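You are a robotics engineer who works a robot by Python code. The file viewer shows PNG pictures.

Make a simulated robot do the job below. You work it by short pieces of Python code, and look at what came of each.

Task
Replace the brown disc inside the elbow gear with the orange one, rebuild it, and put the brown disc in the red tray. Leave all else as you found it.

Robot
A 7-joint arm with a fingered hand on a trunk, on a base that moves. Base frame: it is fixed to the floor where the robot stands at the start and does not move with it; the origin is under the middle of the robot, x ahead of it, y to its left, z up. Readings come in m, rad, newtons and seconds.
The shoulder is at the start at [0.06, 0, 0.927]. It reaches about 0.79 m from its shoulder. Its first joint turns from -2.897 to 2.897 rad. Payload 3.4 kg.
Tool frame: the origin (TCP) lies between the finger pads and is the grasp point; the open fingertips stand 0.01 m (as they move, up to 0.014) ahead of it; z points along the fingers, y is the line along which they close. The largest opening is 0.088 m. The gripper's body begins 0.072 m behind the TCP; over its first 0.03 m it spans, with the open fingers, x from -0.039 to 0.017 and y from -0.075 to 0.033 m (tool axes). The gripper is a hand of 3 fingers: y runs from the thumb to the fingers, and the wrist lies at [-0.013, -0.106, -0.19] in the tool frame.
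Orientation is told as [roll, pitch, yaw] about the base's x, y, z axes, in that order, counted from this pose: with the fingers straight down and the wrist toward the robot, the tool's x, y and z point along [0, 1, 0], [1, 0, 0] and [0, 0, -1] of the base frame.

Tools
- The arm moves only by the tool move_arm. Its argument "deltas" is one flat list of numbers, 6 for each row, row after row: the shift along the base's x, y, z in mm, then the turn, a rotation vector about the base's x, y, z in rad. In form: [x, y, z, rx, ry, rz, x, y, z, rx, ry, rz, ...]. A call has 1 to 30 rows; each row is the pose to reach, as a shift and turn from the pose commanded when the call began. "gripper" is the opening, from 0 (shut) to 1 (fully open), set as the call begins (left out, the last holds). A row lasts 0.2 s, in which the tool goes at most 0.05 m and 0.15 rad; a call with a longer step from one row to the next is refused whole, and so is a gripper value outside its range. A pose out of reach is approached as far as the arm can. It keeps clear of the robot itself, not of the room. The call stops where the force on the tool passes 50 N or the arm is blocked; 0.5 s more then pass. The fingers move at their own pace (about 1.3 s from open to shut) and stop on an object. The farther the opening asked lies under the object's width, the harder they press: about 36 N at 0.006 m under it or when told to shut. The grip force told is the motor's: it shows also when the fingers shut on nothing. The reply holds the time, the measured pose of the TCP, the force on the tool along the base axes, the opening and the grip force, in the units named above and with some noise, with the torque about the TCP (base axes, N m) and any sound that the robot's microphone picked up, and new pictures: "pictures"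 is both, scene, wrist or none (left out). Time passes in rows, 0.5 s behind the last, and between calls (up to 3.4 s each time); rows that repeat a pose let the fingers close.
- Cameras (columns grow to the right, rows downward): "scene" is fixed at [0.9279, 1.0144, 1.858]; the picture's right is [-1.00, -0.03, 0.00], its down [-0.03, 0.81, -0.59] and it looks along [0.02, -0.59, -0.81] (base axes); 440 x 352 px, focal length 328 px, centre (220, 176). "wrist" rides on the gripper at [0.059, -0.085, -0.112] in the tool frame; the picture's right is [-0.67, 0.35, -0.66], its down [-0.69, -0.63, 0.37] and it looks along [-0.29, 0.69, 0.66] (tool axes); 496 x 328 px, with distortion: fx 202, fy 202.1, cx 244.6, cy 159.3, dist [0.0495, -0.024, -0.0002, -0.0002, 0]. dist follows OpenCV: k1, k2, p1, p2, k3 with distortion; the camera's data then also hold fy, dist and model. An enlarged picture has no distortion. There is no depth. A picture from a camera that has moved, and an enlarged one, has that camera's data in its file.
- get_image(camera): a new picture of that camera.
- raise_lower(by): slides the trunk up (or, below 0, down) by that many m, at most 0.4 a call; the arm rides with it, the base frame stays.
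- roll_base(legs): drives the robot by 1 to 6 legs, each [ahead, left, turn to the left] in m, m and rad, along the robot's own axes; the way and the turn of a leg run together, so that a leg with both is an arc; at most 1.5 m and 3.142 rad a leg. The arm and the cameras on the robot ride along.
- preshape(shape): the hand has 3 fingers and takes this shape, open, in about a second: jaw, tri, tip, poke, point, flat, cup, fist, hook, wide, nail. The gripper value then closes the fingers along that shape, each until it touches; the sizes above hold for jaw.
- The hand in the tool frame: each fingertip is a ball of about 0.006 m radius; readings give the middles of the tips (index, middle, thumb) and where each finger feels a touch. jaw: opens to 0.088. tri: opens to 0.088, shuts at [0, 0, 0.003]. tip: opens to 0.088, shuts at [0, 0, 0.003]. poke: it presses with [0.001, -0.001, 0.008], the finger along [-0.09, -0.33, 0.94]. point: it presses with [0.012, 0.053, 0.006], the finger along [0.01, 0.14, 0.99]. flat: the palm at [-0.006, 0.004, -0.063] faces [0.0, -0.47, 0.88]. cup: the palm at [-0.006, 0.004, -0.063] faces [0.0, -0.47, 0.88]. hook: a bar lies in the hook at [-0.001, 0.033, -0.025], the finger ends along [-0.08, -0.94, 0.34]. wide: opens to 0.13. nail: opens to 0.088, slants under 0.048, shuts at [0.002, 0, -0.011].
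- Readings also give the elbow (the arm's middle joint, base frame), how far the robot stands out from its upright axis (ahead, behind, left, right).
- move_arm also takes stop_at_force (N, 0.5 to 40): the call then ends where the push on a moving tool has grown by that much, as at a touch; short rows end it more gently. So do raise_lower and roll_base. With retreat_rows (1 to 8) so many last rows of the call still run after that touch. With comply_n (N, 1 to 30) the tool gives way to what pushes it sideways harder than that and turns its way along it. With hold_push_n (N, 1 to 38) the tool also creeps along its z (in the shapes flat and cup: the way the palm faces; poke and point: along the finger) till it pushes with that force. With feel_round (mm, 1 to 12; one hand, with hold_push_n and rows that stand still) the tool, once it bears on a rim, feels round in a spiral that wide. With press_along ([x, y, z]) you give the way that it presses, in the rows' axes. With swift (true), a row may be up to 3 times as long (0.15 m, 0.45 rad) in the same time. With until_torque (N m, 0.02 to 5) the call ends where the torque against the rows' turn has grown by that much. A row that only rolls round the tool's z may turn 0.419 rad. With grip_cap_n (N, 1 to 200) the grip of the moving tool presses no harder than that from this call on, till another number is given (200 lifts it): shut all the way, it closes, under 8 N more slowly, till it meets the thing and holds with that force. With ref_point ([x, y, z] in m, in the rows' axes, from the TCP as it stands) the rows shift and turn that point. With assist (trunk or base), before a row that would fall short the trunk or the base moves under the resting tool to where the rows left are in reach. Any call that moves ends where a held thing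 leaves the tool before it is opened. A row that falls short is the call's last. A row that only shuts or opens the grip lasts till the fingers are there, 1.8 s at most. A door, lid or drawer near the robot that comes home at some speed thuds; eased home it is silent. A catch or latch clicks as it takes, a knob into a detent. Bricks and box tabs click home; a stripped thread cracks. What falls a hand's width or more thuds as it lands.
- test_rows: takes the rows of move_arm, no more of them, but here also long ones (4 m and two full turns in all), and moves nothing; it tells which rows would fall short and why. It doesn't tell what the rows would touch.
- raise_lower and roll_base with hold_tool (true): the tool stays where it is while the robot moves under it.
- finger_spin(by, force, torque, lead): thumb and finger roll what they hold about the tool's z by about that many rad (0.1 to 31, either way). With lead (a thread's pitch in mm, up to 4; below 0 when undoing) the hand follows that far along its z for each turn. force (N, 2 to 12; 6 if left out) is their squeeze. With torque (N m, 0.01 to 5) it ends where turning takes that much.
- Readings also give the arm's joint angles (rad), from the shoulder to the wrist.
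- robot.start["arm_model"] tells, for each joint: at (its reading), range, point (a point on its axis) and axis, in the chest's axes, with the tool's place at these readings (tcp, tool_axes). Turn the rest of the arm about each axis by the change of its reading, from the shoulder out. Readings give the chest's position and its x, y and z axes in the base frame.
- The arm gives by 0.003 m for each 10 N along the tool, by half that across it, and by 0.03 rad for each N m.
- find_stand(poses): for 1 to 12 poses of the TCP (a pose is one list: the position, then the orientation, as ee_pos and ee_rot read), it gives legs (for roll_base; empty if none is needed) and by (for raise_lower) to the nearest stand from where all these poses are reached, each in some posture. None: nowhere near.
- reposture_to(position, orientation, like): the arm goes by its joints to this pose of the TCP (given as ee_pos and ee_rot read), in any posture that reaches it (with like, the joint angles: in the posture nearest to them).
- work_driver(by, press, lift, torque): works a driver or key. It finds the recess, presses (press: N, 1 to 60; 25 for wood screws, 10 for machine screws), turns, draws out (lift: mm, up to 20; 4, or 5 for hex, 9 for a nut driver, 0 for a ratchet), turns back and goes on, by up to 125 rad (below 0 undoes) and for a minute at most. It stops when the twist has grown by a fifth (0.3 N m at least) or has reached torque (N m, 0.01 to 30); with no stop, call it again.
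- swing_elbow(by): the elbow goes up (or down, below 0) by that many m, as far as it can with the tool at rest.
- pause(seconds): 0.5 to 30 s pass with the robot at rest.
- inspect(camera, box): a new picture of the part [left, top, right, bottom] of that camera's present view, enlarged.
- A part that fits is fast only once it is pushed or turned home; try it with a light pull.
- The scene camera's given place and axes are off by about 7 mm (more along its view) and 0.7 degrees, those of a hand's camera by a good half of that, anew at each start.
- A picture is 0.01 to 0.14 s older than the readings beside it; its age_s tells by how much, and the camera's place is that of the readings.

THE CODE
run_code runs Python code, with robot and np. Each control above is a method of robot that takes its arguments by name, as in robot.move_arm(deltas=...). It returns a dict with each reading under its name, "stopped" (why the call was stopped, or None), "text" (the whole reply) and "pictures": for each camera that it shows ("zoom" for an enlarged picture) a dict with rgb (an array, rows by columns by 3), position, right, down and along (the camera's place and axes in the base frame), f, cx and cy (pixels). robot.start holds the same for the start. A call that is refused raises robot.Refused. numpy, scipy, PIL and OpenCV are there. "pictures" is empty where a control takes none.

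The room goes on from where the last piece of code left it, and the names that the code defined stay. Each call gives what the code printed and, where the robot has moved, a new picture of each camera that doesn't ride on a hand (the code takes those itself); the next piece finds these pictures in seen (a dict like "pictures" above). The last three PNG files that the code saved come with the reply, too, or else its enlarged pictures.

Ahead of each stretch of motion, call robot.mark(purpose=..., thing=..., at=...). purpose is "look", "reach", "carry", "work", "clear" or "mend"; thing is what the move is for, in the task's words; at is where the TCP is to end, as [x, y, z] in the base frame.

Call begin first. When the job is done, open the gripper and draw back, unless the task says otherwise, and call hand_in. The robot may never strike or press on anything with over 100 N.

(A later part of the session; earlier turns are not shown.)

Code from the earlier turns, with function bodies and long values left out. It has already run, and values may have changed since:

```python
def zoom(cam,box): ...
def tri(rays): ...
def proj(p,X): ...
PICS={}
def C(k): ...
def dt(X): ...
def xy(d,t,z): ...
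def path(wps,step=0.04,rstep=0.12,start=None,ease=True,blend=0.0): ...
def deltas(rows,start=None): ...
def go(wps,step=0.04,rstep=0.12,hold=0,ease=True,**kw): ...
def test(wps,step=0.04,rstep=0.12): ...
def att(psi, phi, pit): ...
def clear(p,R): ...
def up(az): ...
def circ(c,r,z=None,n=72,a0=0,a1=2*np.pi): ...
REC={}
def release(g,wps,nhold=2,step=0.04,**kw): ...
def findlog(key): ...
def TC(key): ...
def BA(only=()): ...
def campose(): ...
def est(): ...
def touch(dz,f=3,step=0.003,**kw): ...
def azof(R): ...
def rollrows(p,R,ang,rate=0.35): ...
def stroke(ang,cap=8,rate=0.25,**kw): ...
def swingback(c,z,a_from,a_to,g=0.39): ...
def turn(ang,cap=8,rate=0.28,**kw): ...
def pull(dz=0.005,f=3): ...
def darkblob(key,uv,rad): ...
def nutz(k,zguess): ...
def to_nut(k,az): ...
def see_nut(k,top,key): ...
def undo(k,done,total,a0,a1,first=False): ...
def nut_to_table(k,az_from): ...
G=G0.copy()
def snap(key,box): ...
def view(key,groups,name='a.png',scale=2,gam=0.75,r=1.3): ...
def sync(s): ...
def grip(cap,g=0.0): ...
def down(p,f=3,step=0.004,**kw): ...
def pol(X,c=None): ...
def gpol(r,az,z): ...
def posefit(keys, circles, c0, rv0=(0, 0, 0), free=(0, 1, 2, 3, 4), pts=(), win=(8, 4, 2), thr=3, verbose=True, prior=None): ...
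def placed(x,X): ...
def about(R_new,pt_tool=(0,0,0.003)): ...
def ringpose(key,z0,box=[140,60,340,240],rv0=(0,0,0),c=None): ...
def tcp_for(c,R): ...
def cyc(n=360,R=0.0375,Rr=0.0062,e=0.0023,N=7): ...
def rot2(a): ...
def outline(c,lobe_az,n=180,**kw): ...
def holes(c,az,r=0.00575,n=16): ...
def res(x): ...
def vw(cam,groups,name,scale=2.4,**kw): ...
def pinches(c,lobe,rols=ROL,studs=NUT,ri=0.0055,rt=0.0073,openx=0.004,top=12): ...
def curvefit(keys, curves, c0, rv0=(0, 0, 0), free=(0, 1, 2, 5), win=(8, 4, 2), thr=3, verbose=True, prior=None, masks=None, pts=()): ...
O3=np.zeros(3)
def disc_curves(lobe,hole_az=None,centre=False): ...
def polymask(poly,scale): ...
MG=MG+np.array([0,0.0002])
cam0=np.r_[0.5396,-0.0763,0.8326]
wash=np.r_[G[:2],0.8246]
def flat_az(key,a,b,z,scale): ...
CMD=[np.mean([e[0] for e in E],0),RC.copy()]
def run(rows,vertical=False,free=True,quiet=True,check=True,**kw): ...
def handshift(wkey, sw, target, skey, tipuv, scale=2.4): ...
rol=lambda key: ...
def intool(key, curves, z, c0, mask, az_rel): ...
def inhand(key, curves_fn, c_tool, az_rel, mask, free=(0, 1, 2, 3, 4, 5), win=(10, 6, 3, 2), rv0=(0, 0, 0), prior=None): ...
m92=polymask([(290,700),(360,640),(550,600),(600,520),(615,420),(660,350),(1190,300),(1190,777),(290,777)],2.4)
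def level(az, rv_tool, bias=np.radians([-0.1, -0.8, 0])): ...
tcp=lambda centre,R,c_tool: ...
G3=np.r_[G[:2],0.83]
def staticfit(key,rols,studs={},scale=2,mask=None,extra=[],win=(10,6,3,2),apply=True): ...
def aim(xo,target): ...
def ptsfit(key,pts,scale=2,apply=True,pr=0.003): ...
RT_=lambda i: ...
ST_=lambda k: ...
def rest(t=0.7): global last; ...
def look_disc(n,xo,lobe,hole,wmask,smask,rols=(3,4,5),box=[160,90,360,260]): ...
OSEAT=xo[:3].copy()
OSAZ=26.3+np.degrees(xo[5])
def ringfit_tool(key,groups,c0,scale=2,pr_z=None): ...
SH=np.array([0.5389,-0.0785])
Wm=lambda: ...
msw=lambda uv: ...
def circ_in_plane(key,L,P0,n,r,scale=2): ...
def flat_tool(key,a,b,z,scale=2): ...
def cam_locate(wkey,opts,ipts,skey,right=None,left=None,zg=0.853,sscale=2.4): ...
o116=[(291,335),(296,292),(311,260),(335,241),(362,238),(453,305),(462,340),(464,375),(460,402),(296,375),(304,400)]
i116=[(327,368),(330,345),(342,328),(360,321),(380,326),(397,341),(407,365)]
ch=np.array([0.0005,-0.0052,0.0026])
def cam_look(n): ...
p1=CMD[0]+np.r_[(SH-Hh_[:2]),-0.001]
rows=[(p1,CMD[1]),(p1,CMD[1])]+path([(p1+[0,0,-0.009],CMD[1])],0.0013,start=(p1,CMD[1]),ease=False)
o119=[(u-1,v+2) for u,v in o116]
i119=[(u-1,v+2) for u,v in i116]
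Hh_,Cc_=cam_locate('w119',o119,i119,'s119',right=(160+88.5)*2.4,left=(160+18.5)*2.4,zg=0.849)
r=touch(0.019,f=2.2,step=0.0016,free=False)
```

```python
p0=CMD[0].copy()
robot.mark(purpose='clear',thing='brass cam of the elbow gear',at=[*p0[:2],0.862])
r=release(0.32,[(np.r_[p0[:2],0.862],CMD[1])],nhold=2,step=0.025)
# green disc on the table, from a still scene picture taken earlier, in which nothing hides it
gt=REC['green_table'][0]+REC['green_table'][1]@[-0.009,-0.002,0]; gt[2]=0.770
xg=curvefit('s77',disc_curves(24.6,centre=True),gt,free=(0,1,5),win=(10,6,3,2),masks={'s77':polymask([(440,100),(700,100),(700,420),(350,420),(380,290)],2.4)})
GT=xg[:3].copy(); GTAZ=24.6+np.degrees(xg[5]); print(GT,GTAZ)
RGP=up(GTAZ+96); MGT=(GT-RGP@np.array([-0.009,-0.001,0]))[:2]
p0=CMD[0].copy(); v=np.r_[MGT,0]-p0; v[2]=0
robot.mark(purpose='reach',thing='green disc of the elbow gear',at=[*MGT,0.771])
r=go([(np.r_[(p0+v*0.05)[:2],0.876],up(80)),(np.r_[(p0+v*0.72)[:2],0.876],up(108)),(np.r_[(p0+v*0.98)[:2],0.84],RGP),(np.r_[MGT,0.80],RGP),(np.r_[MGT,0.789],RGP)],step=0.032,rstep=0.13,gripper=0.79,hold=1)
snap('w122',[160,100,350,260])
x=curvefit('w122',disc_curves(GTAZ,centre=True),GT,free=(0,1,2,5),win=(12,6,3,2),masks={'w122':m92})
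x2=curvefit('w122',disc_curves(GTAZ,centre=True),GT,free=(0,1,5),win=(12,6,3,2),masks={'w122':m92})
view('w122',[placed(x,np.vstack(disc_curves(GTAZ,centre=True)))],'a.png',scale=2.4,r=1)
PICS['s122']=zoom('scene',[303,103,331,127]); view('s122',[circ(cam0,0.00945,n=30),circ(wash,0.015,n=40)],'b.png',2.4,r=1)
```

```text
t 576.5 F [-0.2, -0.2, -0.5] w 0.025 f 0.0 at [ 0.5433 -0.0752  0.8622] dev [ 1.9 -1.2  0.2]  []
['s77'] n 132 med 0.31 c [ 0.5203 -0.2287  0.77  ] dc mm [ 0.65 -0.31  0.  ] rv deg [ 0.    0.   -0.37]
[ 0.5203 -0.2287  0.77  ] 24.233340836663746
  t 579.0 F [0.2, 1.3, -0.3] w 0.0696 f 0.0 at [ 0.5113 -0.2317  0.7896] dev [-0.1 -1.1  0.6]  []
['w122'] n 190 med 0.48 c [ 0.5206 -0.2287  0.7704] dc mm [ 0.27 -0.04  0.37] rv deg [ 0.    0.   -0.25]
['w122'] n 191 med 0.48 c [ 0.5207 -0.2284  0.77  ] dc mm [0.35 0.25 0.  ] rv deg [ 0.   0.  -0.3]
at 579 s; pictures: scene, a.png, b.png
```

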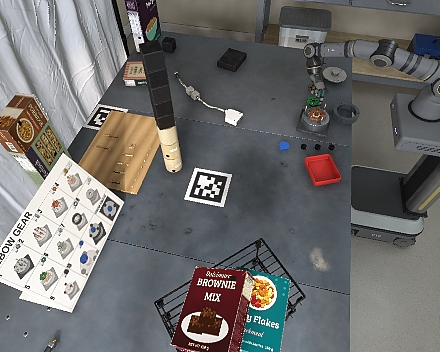

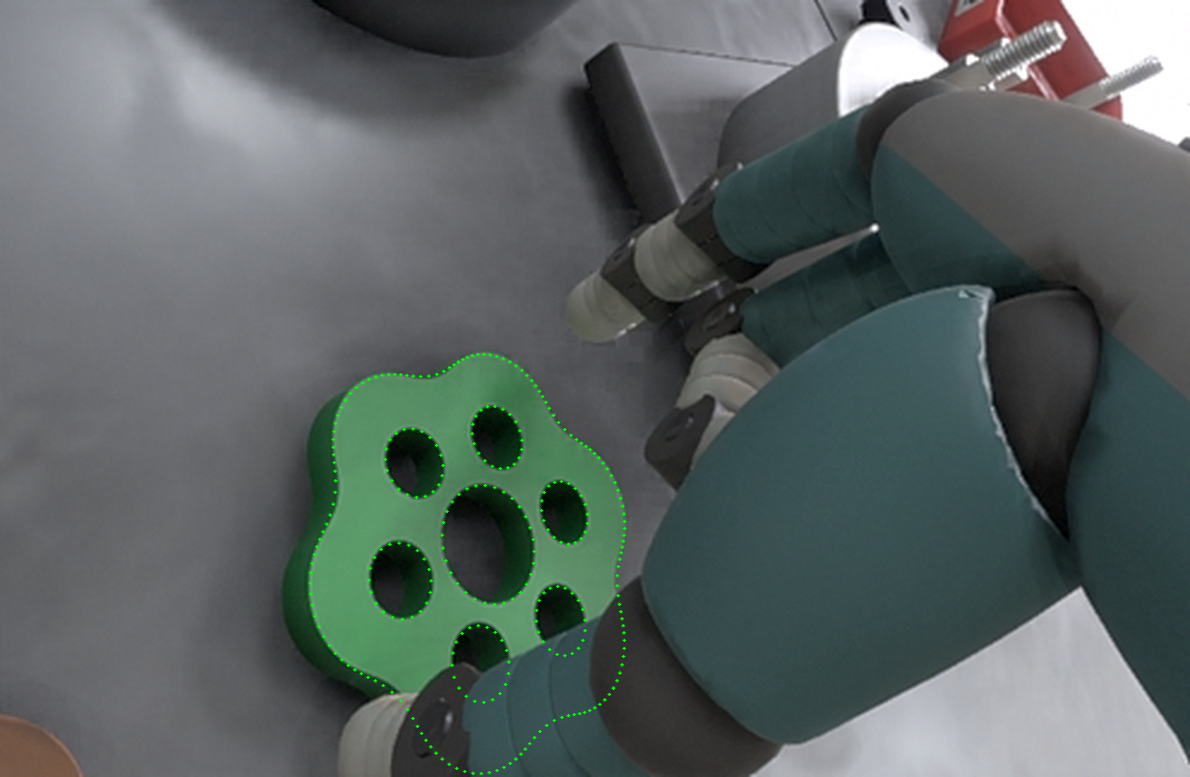

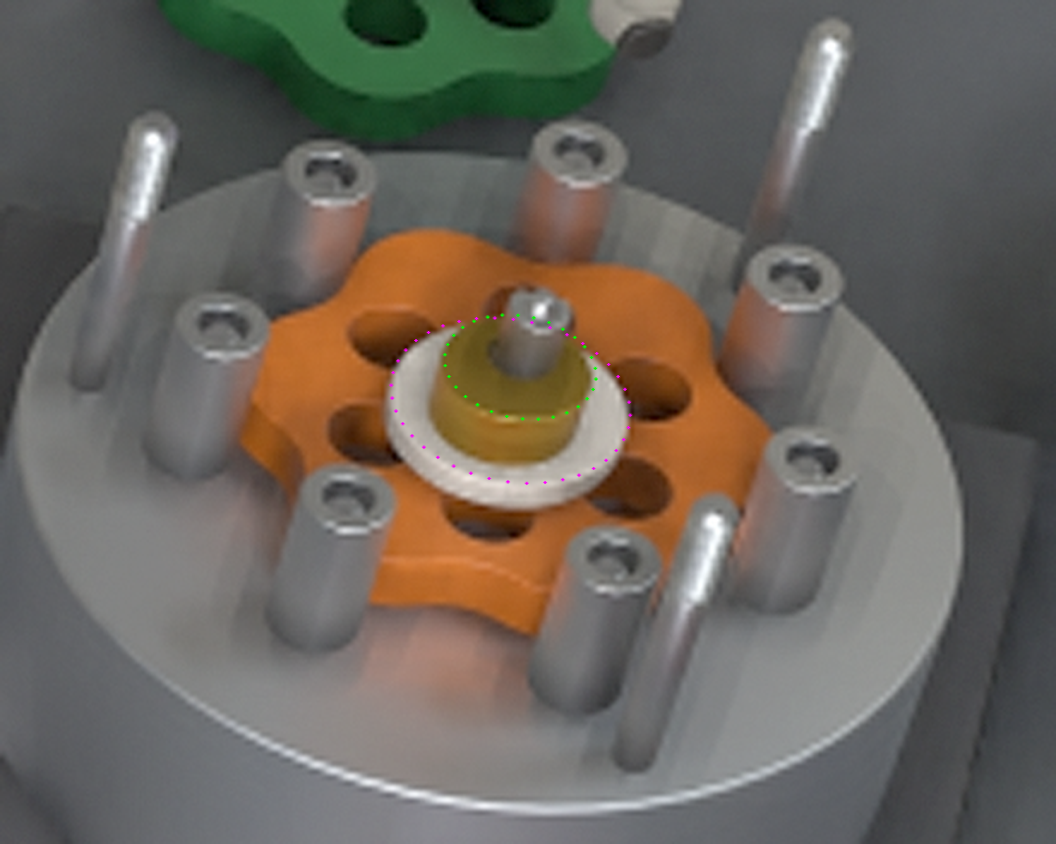

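```python
xc0=curvefit('s67',[circ(O3,0.00945,n=50)],cam0,free=(0,1),win=(5,3,2)); xc1=curvefit('s122',[circ(O3,0.00945,n=50)],cam0,free=(0,1),win=(5,3,2))
MG2=MGT+x[:2]-GT[:2]
r=run(path([(np.r_[MG2,0.781],RGP),(np.r_[MG2,0.766],RGP)],0.004,ease=False),vertical=True,stop_at_force=4,free=False)
print(r['fingertips'],r.get('touch'))
r=run([(CMD[0].copy(),RGP)],gripper=0.0,grip_cap_n=6,hold_push_n=3,free=False); print(r['fingertips'],r.get('touch'))
CMD[0][:2]=MG2; CMD[1]=RGP.copy()
robot.mark(purpose='carry',thing='green disc of the elbow gear',at=[*MG,0.833])
r=run(path([(CMD[0]+[0,0,0.022],RGP)],0.0075,ease=False),free=True)
snap('w123',[170,100,370,280])
mg=polymask([(262,500),(300,470),(360,462),(440,440),(478,420),(505,350),(455,275),(415,240),(500,160),(992,160),(992,648),(262,648)],2)
c,rv,x=inhand('w123',disc_curves(-96,centre=True),[-0.009,-0.001,0.001],-96,mg)
view('w_t',[placed(x,np.vstack(disc_curves(-96,centre=True)))],'a.png',scale=2,r=1)
print(r['fingertips'],r.get('touch'))
```

```text
['s67'] n 41 med 0.55 c [ 0.5394 -0.076   0.8326] dc mm [-0.24  0.31  0.  ] rv deg [0. 0. 0.]
['s122'] n 38 med 0.51 c [ 0.5401 -0.0759  0.8326] dc mm [0.51 0.4  0.  ] rv deg [0. 0. 0.]
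  t 581.1 F [-0.4, -0.4, 1.7] w 0.0696 f 0.1 at [ 0.5119 -0.2302  0.77  ] dev [0.1 0.4 4. ] STOP stopped in row 6: the force on the tool changed by as much as was aske []
[[0.0002, 0.0415, 0.0037], [-0.0066, -0.0023, -0.0395], [-0.0001, -0.0422, 0.0015]] [[0.0018, 0.0444, 0.0091], None, [0.0026, -0.0435, 0.0085]]
  t 582.1 F [1.1, -0.3, 4.4] w 0.0605 f 5.8 at [ 0.5126 -0.2315  0.7701] dev [ 0.9 -0.8  0.1]  []
[[0.0004, 0.0358, 0.0042], [-0.007, -0.0025, -0.0416], [-0.0001, -0.0353, 0.0029]] [[0.0019, 0.0358, 0.0058], None, [0.0024, -0.0354, 0.0067]]
  t 583.2 F [0.4, 0.4, 0.1] w 0.0565 f 6.2 at [ 0.5123 -0.2313  0.7901] dev [ 0.5 -0.6 -2. ]  []
w123 centre in tool mm [-8.79 -3.71 -0.78] rot about tool axes deg [0.18 2.42 0.91] az of holes rel. hand -96.91
[[0.0005, 0.0346, 0.0037], [-0.0067, -0.0028, -0.0476], [0.0005, -0.0353, 0.0024]] [[-0.0001, 0.0311, 0.0025], None, [-0.0006, -0.0302, 0.0022]]
at 583 s; pictures: scene, a.png
```

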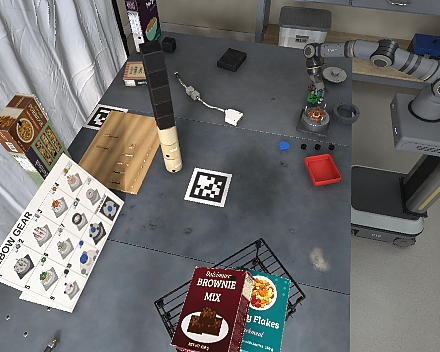

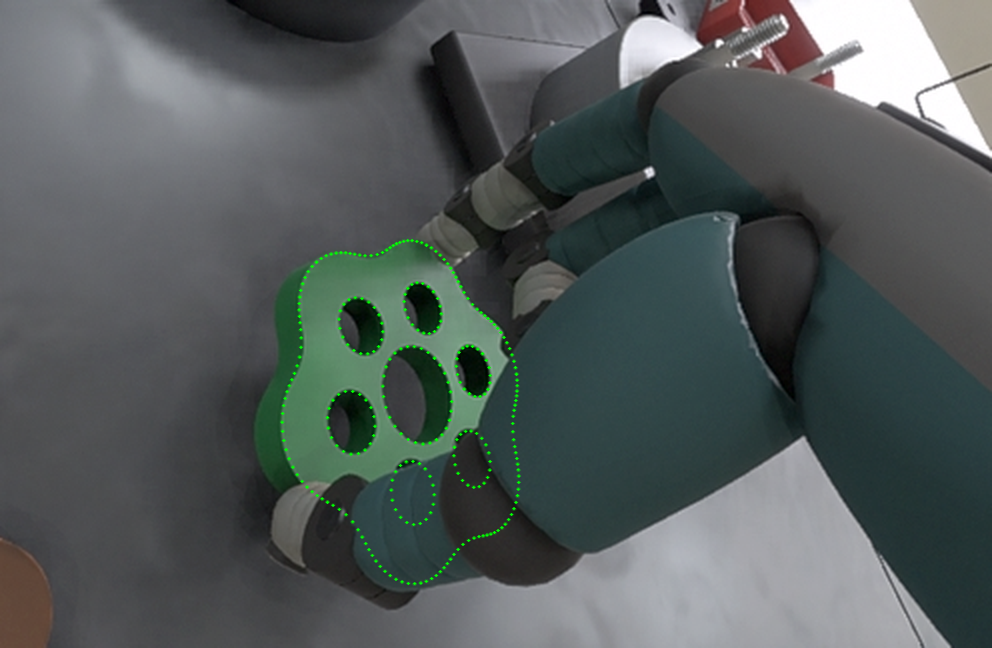

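```python
c=np.array([-0.0097,-0.0024,0.0010]); GS=np.array([0.5400,-0.0761,0.8326])
RI=level(122.9,rv+[0,0.01,0])
hov=tcp(np.r_[GS[:2],0.851],RI,c); p0=CMD[0].copy(); v=hov-p0; v[2]=0
robot.mark(purpose='carry',thing='green disc of the elbow gear',at=list(tcp(GS,RI,c)))
r=go([(np.r_[(p0+v*0.03)[:2],0.84],RGP),(np.r_[(p0+v*0.25)[:2],0.879],RGP),(np.r_[(p0+v*0.93)[:2],0.880],RI),(np.r_[hov[:2],0.870],RI)],step=0.028)
r=run(path([(hov,RI)],0.006,ease=False)+[(hov,RI)],free=False)
def look_green(n,xo,wmask,smask,rols=(3,4,5),studs={}):
    w,s='w%d'%n,'s%d'%n
    snap(w,[170,100,370,280]); PICS[s]=zoom('scene',[301,98,335,126])
    view(w,[np.vstack([circ(RT_(i),0.0057,n=16) for i in range(7)]),[ST_(k) for k in 'ABC'],placed(xo,np.vstack(disc_curves(26,centre=True)))],'a.png',scale=2,r=1)
    view(s,[placed(xo,np.vstack(disc_curves(26,centre=True)))],'b.png',2.4,r=1)
look_green(124,np.r_[GS[:2],0.851,0,0,0],None,None)
```

```text
t 585.6 F [0.3, -0.2, -0.3] w 0.0564 f 6.7 at [ 0.5308 -0.0796  0.869 ] dev [ 0.8 -2.1 -1. ]  []
  t 586.9 F [0.0, 0.1, 0.1] w 0.0564 f 6.3 at [ 0.5314 -0.0765  0.8507] dev [ 1.3  0.9 -0.6]  []
at 587 s; pictures: scene, a.png, b.png
```

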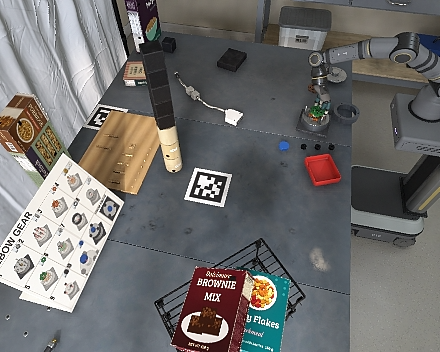

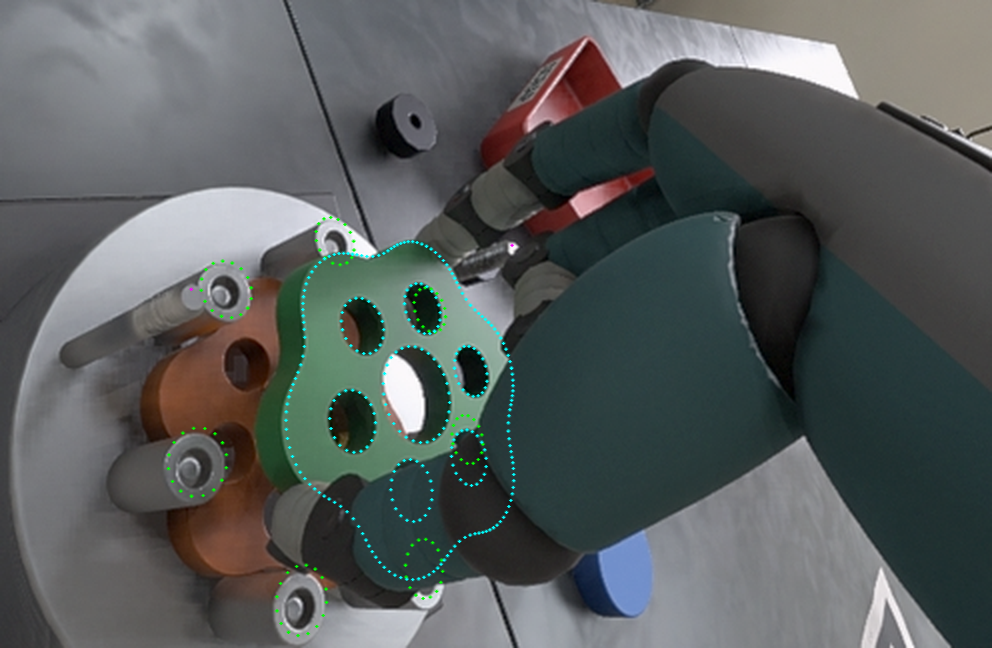

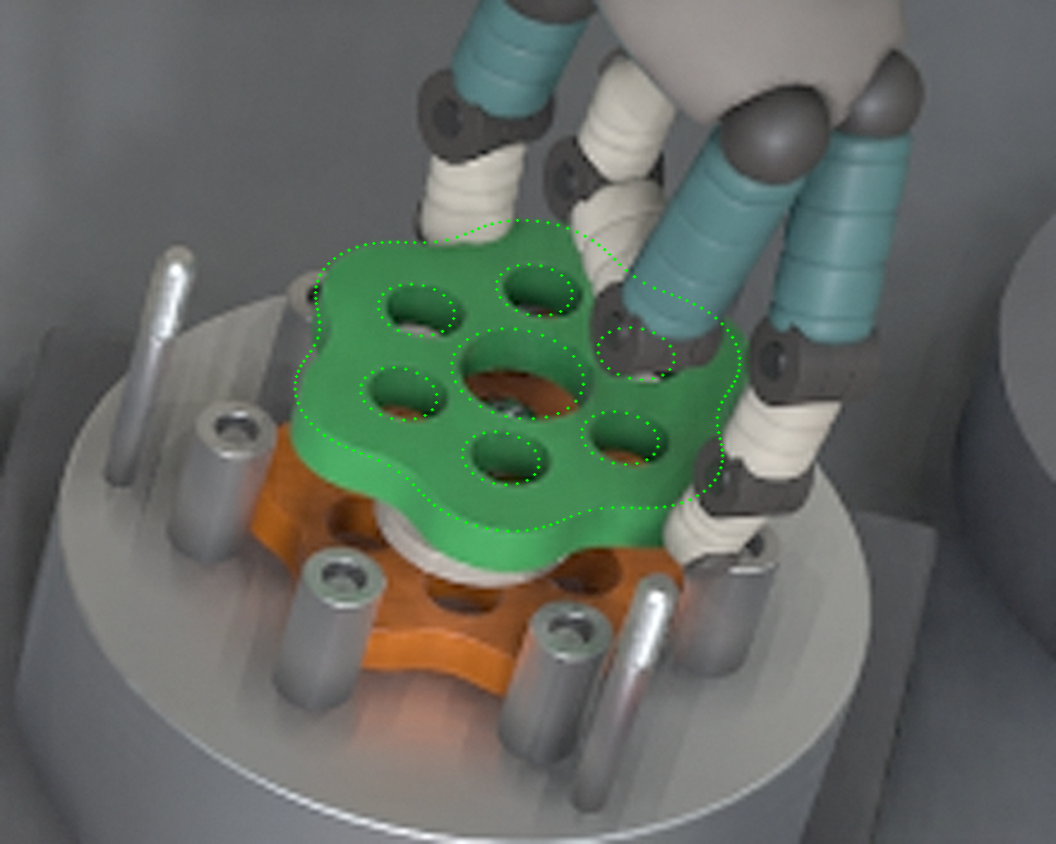

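```python
mgs=polymask([(255,420),(280,285),(330,250),(420,235),(992,100),(992,648),(330,648),(330,570),(262,520)],2)
def green_fit(n,x0,smask):
    w,s='w%d'%n,'s%d'%n
    cur_=[circ(RT_(i)-G3,0.0057,n=28) for i in (3,4,5,6)]+[c_+OSEAT-G3 for c_ in disc_curves(OSAZ+30,OSAZ)]
    xa=curvefit(w,cur_,G3,free=(0,1,2),win=(8,4,2),masks={w:mgs},prior=[0.002,0.002,0.001,1,1,1])
    PICS[w]['position']=PICS[w]['position']-(xa[:3]-G3)
    cv_=disc_curves(26,centre=True)
    xs=curvefit(s,cv_,x0[:3],x0[3:],free=(0,1,5),masks={s:smask},win=(8,4,2))
    xw=curvefit(w,cv_,x0[:3]-(xa[:3]-G3),x0[3:],free=(0,1,3,4,5),masks={w:mg},win=(8,4,2))
    o1,o2=C(s)['position'],C(w)['position']; un=lambda v:v/np.linalg.norm(v)
    X,e=tri([(o1,un(xs[:3]-o1)),(o2,un(xw[:3]-o2))])
    x=curvefit([w,s],cv_,X,xw[3:],free=(0,1,2,3,4,5),masks={w:mg,s:smask},win=(3,2))
    print('tri',X,np.round(np.array(e)*1000,2),'off seat mm',(x[:2]-GS[:2])*1000)
    view(w,[np.vstack([circ(RT_(i),0.0057,n=16) for i in range(7)]),[ST_(k) for k in 'ABC'],placed(x,np.vstack(cv_)),outline(OSEAT,OSAZ+30)],'a.png',scale=2,r=1)
    view(s,[placed(x,np.vstack(cv_))],'b.png',2.4,r=1)
    return x
xo=green_fit(124,np.r_[GS[:2],0.851,0,0,0],polymask([(565,215),(590,310),(600,365),(720,375),(755,340),(725,440),(690,480),(660,540),(900,540),(900,100),(560,100)],2.4))
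```

```text
['w124'] n 145 med 0.58 c [ 0.5393 -0.0801  0.8302] dc mm [ 0.59 -1.37  0.22] rv deg [0. 0. 0.]
['s124'] n 208 med 0.48 c [ 0.5386 -0.076   0.851 ] dc mm [-1.37  0.07  0.  ] rv deg [ 0.    0.   -0.05]
['w124'] n 152 med 0.4 c [ 0.5394 -0.0748  0.8508] dc mm [ 0.04 -0.07  0.  ] rv deg [ 1.18 -0.26 -0.05]
['w124', 's124'] n 358 med 0.46 c [ 0.5391 -0.0754  0.8516] dc mm [0.09 0.1  0.03] rv deg [ 0.29 -0.55  0.16]
tri [ 0.539  -0.0755  0.8515] [0.16 0.16] off seat mm [-0.9287  0.692 ]
at 587 s; pictures: a.png, b.png
```

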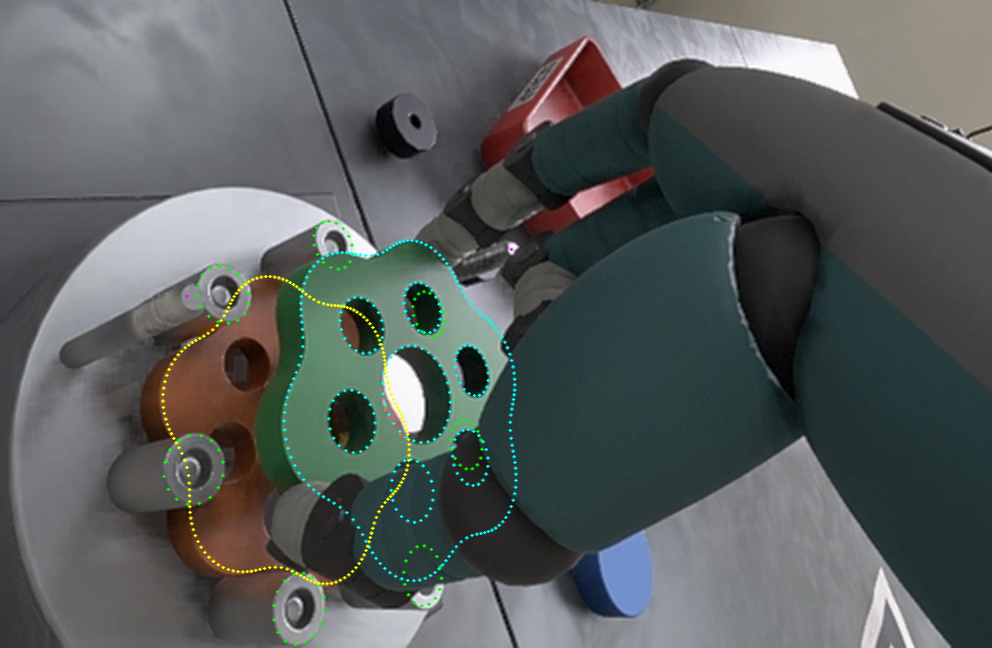

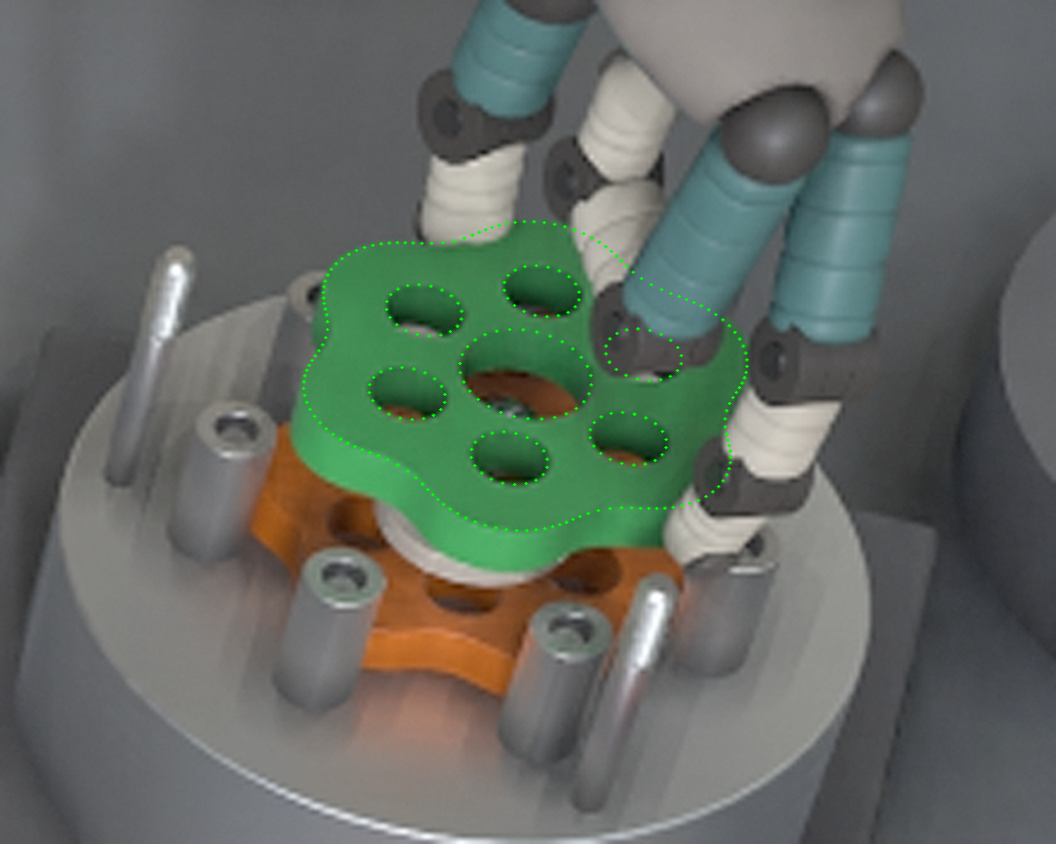

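```python
sync(CMD[0]-(xo[:3]-CMD[1]@c))
p1=CMD[0]+np.r_[GS[:2]-xo[:2],0.8432-xo[2]]
r=run([(p1+[0,0,0.004],RI),(p1+[0,0,0.001],RI),(p1,RI),(p1,RI)],free=False)
snap('w125',[170,100,370,280]); PICS['s125']=zoom('scene',[301,98,335,126])
xo=green_fit(125,np.r_[GS[:2],0.8432,xo[3:]],polymask([(550,255),(575,350),(585,405),(705,415),(740,380),(710,480),(675,520),(645,580),(900,580),(900,100),(545,100)],2.4))
```

```text
t 587.8 F [0.6, -0.2, 0.4] w 0.0564 f 5.9 at [ 0.5327 -0.078   0.8431] dev [ 2.7 -0.5 -0.4]  []
['w125'] n 111 med 0.53 c [ 0.5377 -0.0803  0.8305] dc mm [-1.   -1.59  0.54] rv deg [0. 0. 0.]
['s125'] n 213 med 0.47 c [ 0.5404 -0.0769  0.8432] dc mm [ 0.4  -0.78  0.  ] rv deg [ 0.29 -0.55  0.3 ]
['w125'] n 155 med 0.37 c [ 0.541  -0.0746  0.8427] dc mm [ 0.03 -0.1   0.  ] rv deg [ 1.31 -0.11 -0.14]
['w125', 's125'] n 367 med 0.42 c [ 0.5406 -0.076   0.844 ] dc mm [0.01 0.01 0.05] rv deg [ 0.39 -0.04 -0.15]
tri [ 0.5406 -0.076   0.844 ] [0.11 0.11] off seat mm [0.6168 0.126 ]
at 588 s; pictures: scene, a.png, b.png
```

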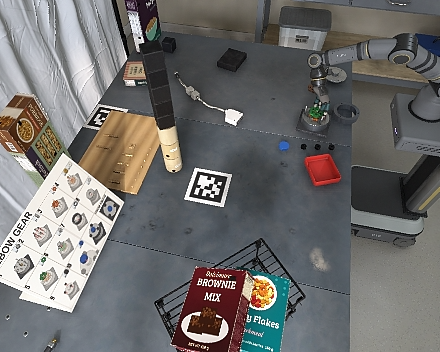

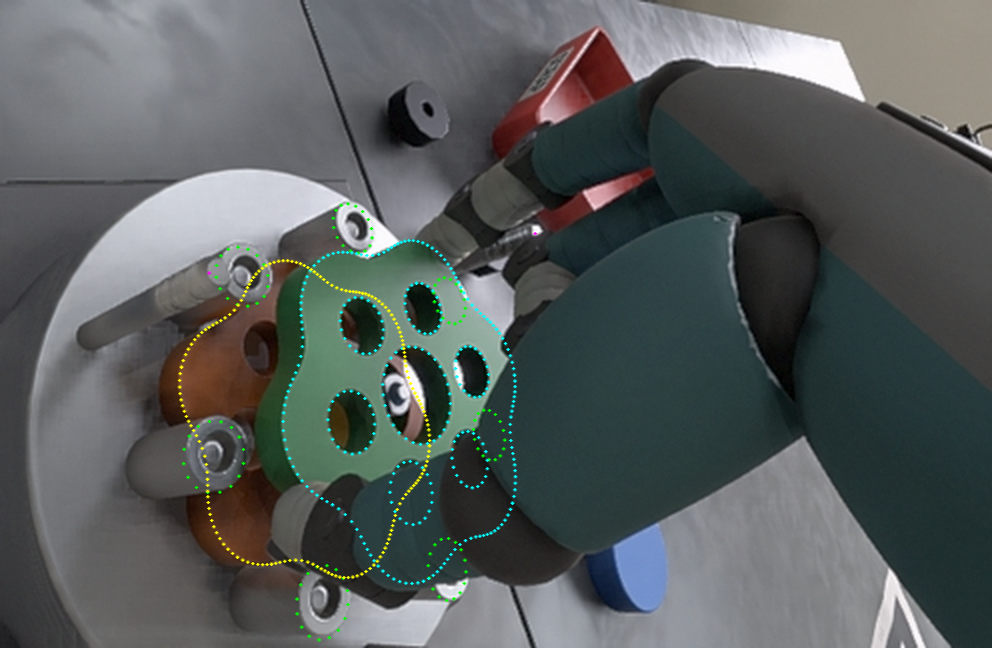

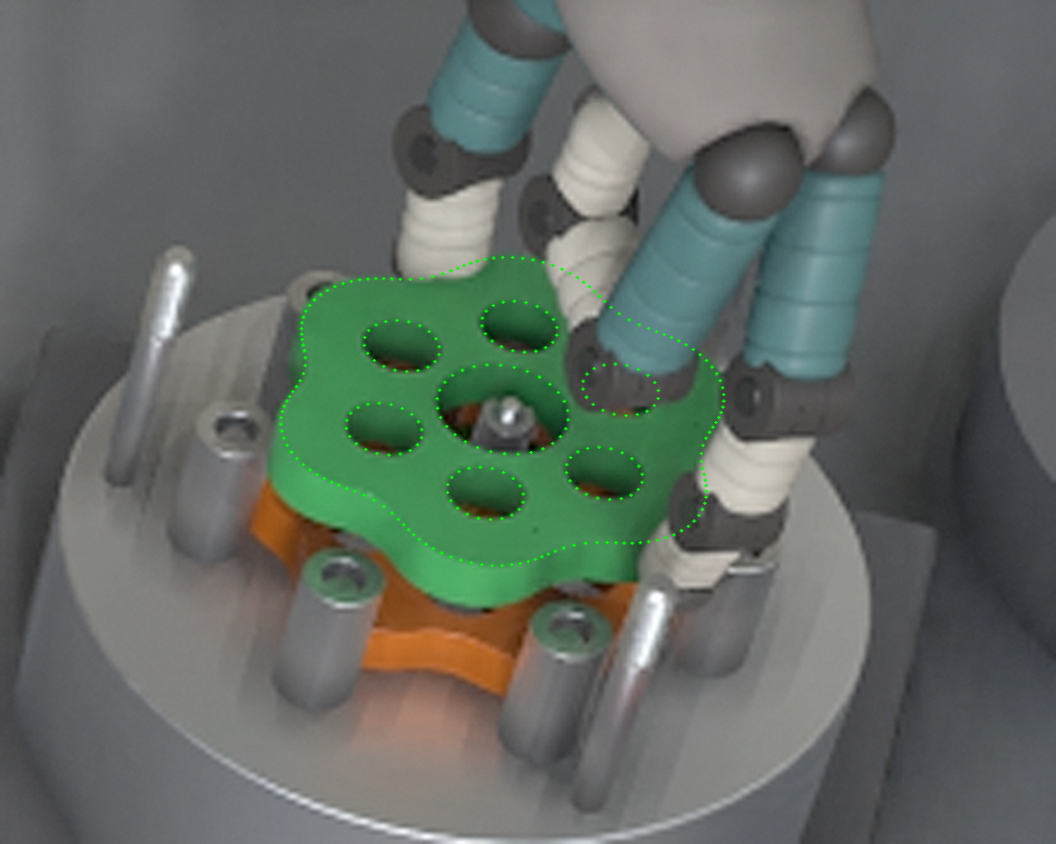

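```python
sync(CMD[0]-(xo[:3]-CMD[1]@c))
p1=CMD[0]+np.r_[-0.0007,-0.0001,-0.001]
r=run([(p1,RI)]+path([(p1+[0,0,-0.0135],RI)],0.0017,start=(p1,RI),ease=False),vertical=True,stop_at_force=2.5,free=False)
print(r['fingertips'],r.get('touch'))
snap('w126',[170,100,370,280]); PICS['s126']=zoom('scene',[301,98,335,126])
view('w126',[],'a.png',2); view('s126',[placed(np.r_[GS,0,0,0],np.vstack(disc_curves(26,centre=True)))],'b.png',2.4,r=1)
```

```text
t 590.2 F [-0.1, 0.7, 0.9] w 0.0561 f 6.2 at [ 0.5297 -0.0773  0.8323] dev [-0.2  0.2  2.4] STOP stopped in row 9: the force on the tool changed by as much as was aske []
[[0.0002, 0.0348, 0.0026], [-0.007, -0.0034, -0.0481], [0.0005, -0.0353, 0.0024]] [[-0.001, 0.0316, 0.0025], None, [0.0005, -0.0313, 0.002]]
at 590 s; pictures: scene, a.png, b.png
```

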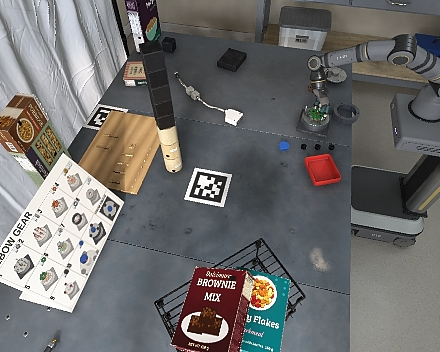

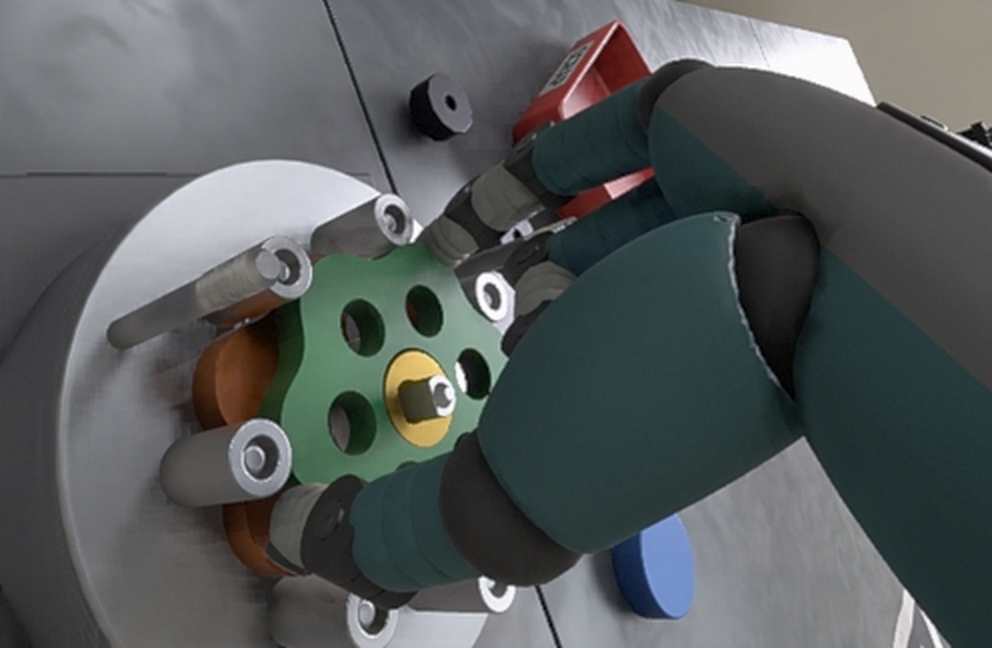

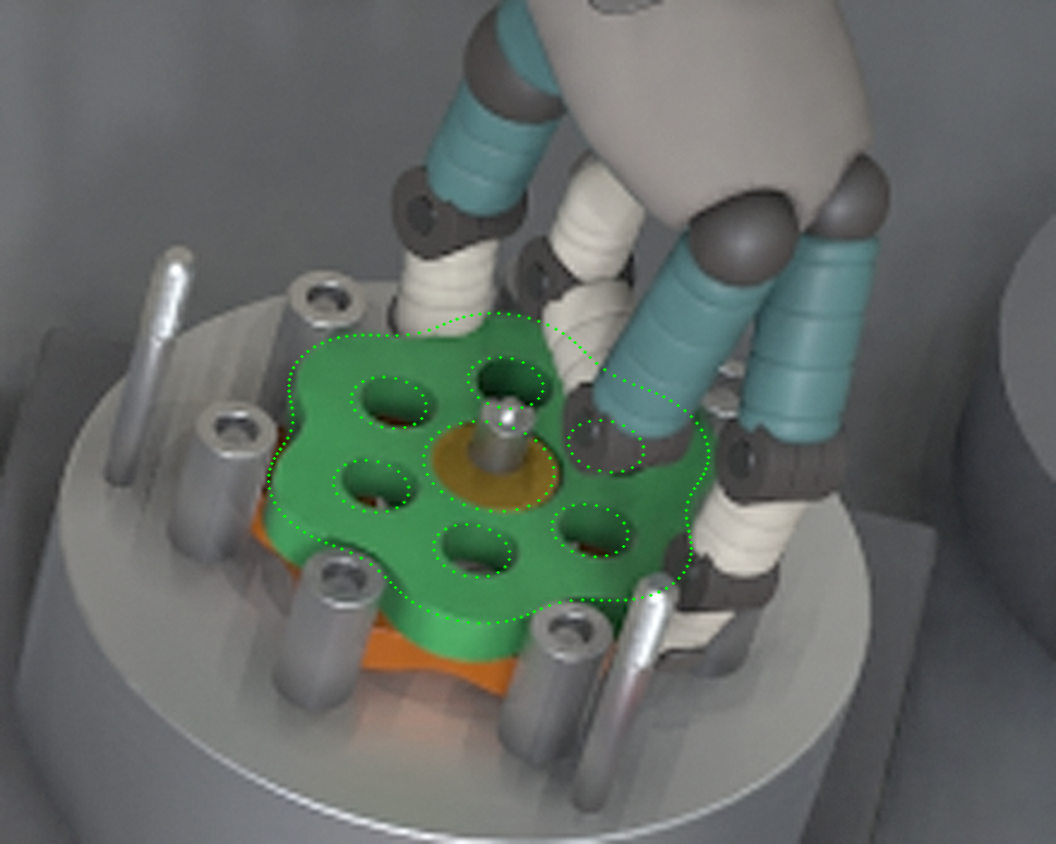

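```python
RC0=np.array([0.3823,-0.1417,0.790])
def wallpose(centre,az,pit,ztop=None,depth=0.0105,r=0.0525):
    R=att(az,0,pit); mid=np.r_[centre[:2],centre[2] if ztop is None else ztop]+xy(r*np.cos(np.radians(az)),r*np.sin(np.radians(az)),-depth)
    return mid-R@np.array([-0.001,0,0.003]),R
pw,Rw=wallpose(RC0,-10,-18); print(pw,dt(pw))
p0=CMD[0].copy()
w1=[(np.r_[p0[:2],0.876],up(123)),(np.r_[p0[:2]*0.5+pw[:2]*0.5,0.885],att(55,0,-8)),(np.r_[pw[:2],0.84],Rw),(pw,Rw)]
test(w1)
C1=xy(0.45,-0.125,0.795)
w2=[(pw,Rw),wallpose(RC0+[0,0,0.005],-10,-30),wallpose(C1,-5,-30),wallpose(np.r_[C1[:2],0.892],20,-30),wallpose(np.r_[G[:2],0.892],47.6,-30),wallpose(np.r_[G[:2],0.845],47.6,-30)]
rows=path(w1+w2,step=0.08,rstep=0.25); print(len(rows),robot.test_rows(deltas=deltas(rows))['text'])
```

```text
[ 0.4324 -0.1602  0.7824] [ 0.4555 -0.072   0.7824]
24 every row is in reach
fingertips at the last pose, as now bent (base frame): [[0.461, -0.172, 0.767], [0.44, -0.171, 0.828], [0.4, -0.148, 0.789]]
19 every row is in reach
fingertips at the last pose, as now bent (base frame): [[0.603, -0.03, 0.815], [0.602, -0.039, 0.879], [0.555, -0.065, 0.851]]
at 590 s; pictures: scene
```

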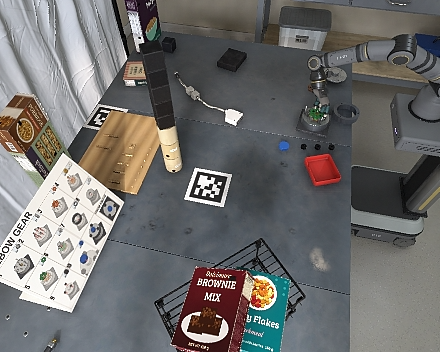

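```python
p0=CMD[0].copy()
robot.mark(purpose='clear',thing='green disc of the elbow gear',at=[*p0[:2],0.878])
r=release(0.77,[(np.r_[p0[:2],0.852],CMD[1]),(np.r_[p0[:2],0.878],up(121))],nhold=2,step=0.025)
robot.mark(purpose='reach',thing='dark ring of the elbow gear',at=list(pw))
last=robot.preshape(shape='jaw')
p0=CMD[0].copy()
r=go([(np.r_[p0[:2]*0.55+pw[:2]*0.45,0.888],att(60,0,-7)),(np.r_[p0[:2]*0.05+pw[:2]*0.95,0.865],att(3,0,-16)),(np.r_[pw[:2],0.835],Rw),(np.r_[pw[:2],0.815],Rw)],step=0.03,rstep=0.14,gripper=0.36,hold=1)
print(r['fingertips'],r['joint_angles'] if 'joint_angles' in r else [l for l in r['text'].split('\n') if 'joint' in l])
def ringmodel(az0): 
    return [circ(O3,0.0599,n=120),circ(O3,0.045,n=100)]+[circ(xy(0.0519*np.cos(np.radians(az0+120*k)),0.0519*np.sin(np.radians(az0+120*k)),0),0.0035,n=16) for k in range(3)]
snap('w127',[60,90,360,320])
view('w127',[np.vstack(ringmodel(55.9))+RC0],'a.png',2,r=1)
uv=proj(C('s60'),RC0+[0.02,0,0.01])[0]; SB=[int(uv[0]-22),int(uv[1]-19),int(uv[0]+22),int(uv[1]+16)]
PICS['s127']=zoom('scene',SB); view('s127',[np.vstack(ringmodel(55.9))+RC0,CMD[0]+np.array(r['fingertips'])@CMD[1].T],'b.png',2.4,r=1)
PICS['s128']=zoom('scene',[303,103,331,127]); view('s128',[],'c.png',2)
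```

```text
t 592.7 F [0.3, -0.7, 0.3] w 0.0667 f 0.1 at [ 0.5303 -0.0756  0.8778] dev [ 0.3  1.8 -0.2]  []
  t 598.1 F [-0.2, 0.8, -0.3] w 0.0307 f 0.0 at [ 0.4327 -0.1613  0.8143] dev [ 0.3 -1.1 -0.7]  []
[[0.0053, 0.0224, 0.0036], [-0.0096, 0.0223, 0.0027], [-0.0001, -0.0216, 0.0029]] ['joint angles: [-0.789, 0.555, -0.97, 2.206, -2.089, -0.461, 2.363]', "joints allow a turn about the tool's z of: [0.349, -5.934]"]
at 598 s; pictures: scene, a.png, b.png, c.png
```

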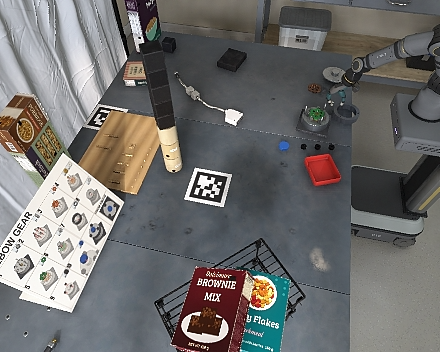

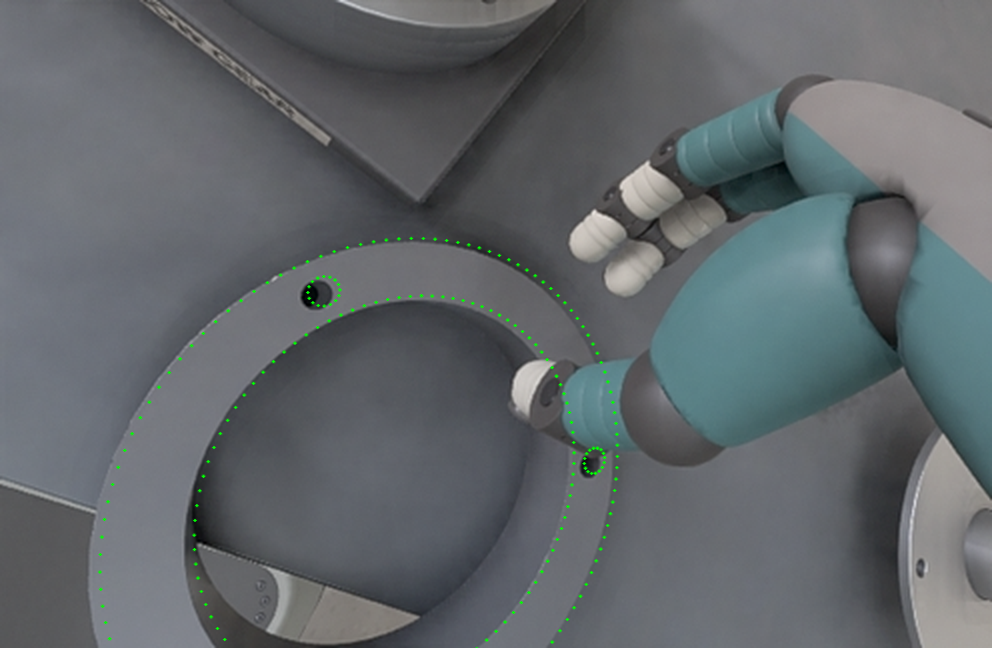

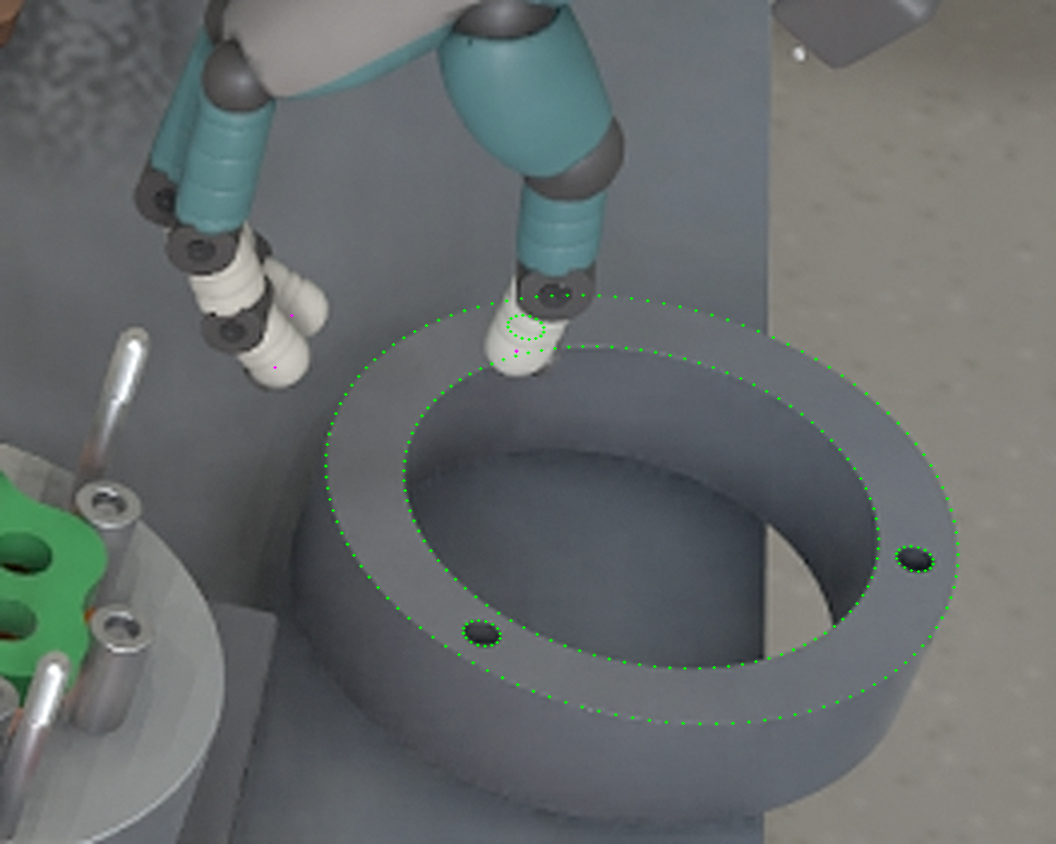

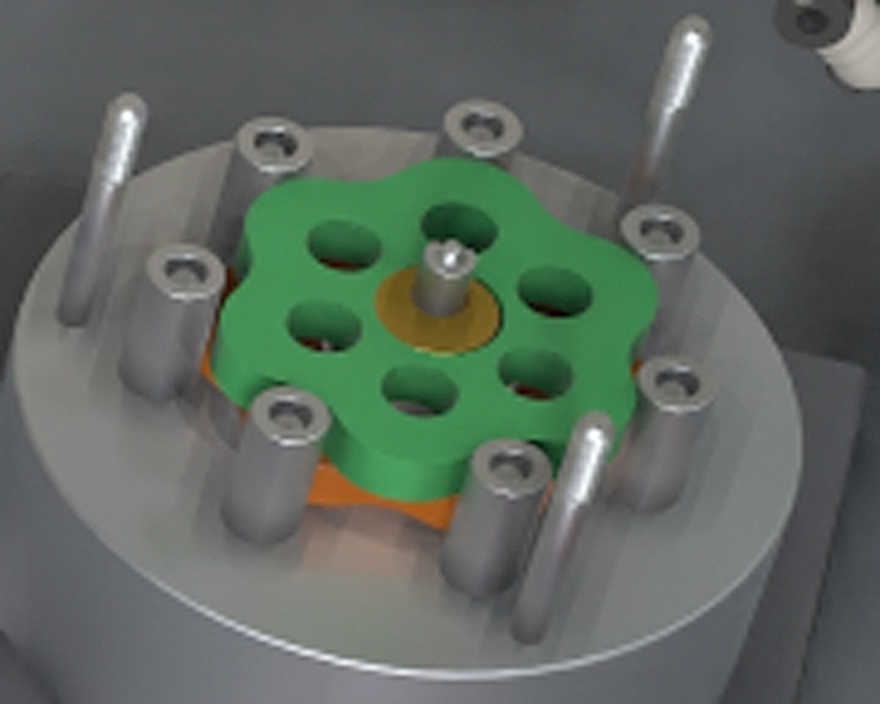

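```python
mr=polymask([(505,350),(650,340),(992,340),(992,470),(590,450),(510,430)],2)
x=curvefit('w127',ringmodel(55.9),RC0,free=(0,1,2,5),win=(8,4,2),masks={'w127':mr})
x2=curvefit('w127',ringmodel(55.9),RC0,free=(0,1,5),win=(8,4,2),masks={'w127':mr})
s_=handshift('w127',x[:3]-RC0,RC0,'s127',{0:(277,355),1:(297,307),2:(517,345)})
```

```text
['w127'] n 164 med 0.23 c [ 0.3808 -0.1405  0.7896] dc mm [-1.46  1.22 -0.37] rv deg [ 0.    0.   -0.16]
['w127'] n 164 med 0.25 c [ 0.3809 -0.1404  0.79  ] dc mm [-1.45  1.25  0.  ] rv deg [ 0.    0.   -0.14]
shift mm [-1.21  0.62 -1.8 ] [ 1.7 -0.4 -0.2  0.7 -0.7  1.1 -0.9  0.1  1.4 -1.7  0.7  0.6 -1. ]
at 598 s; pictures: none, as the robot has not moved
```

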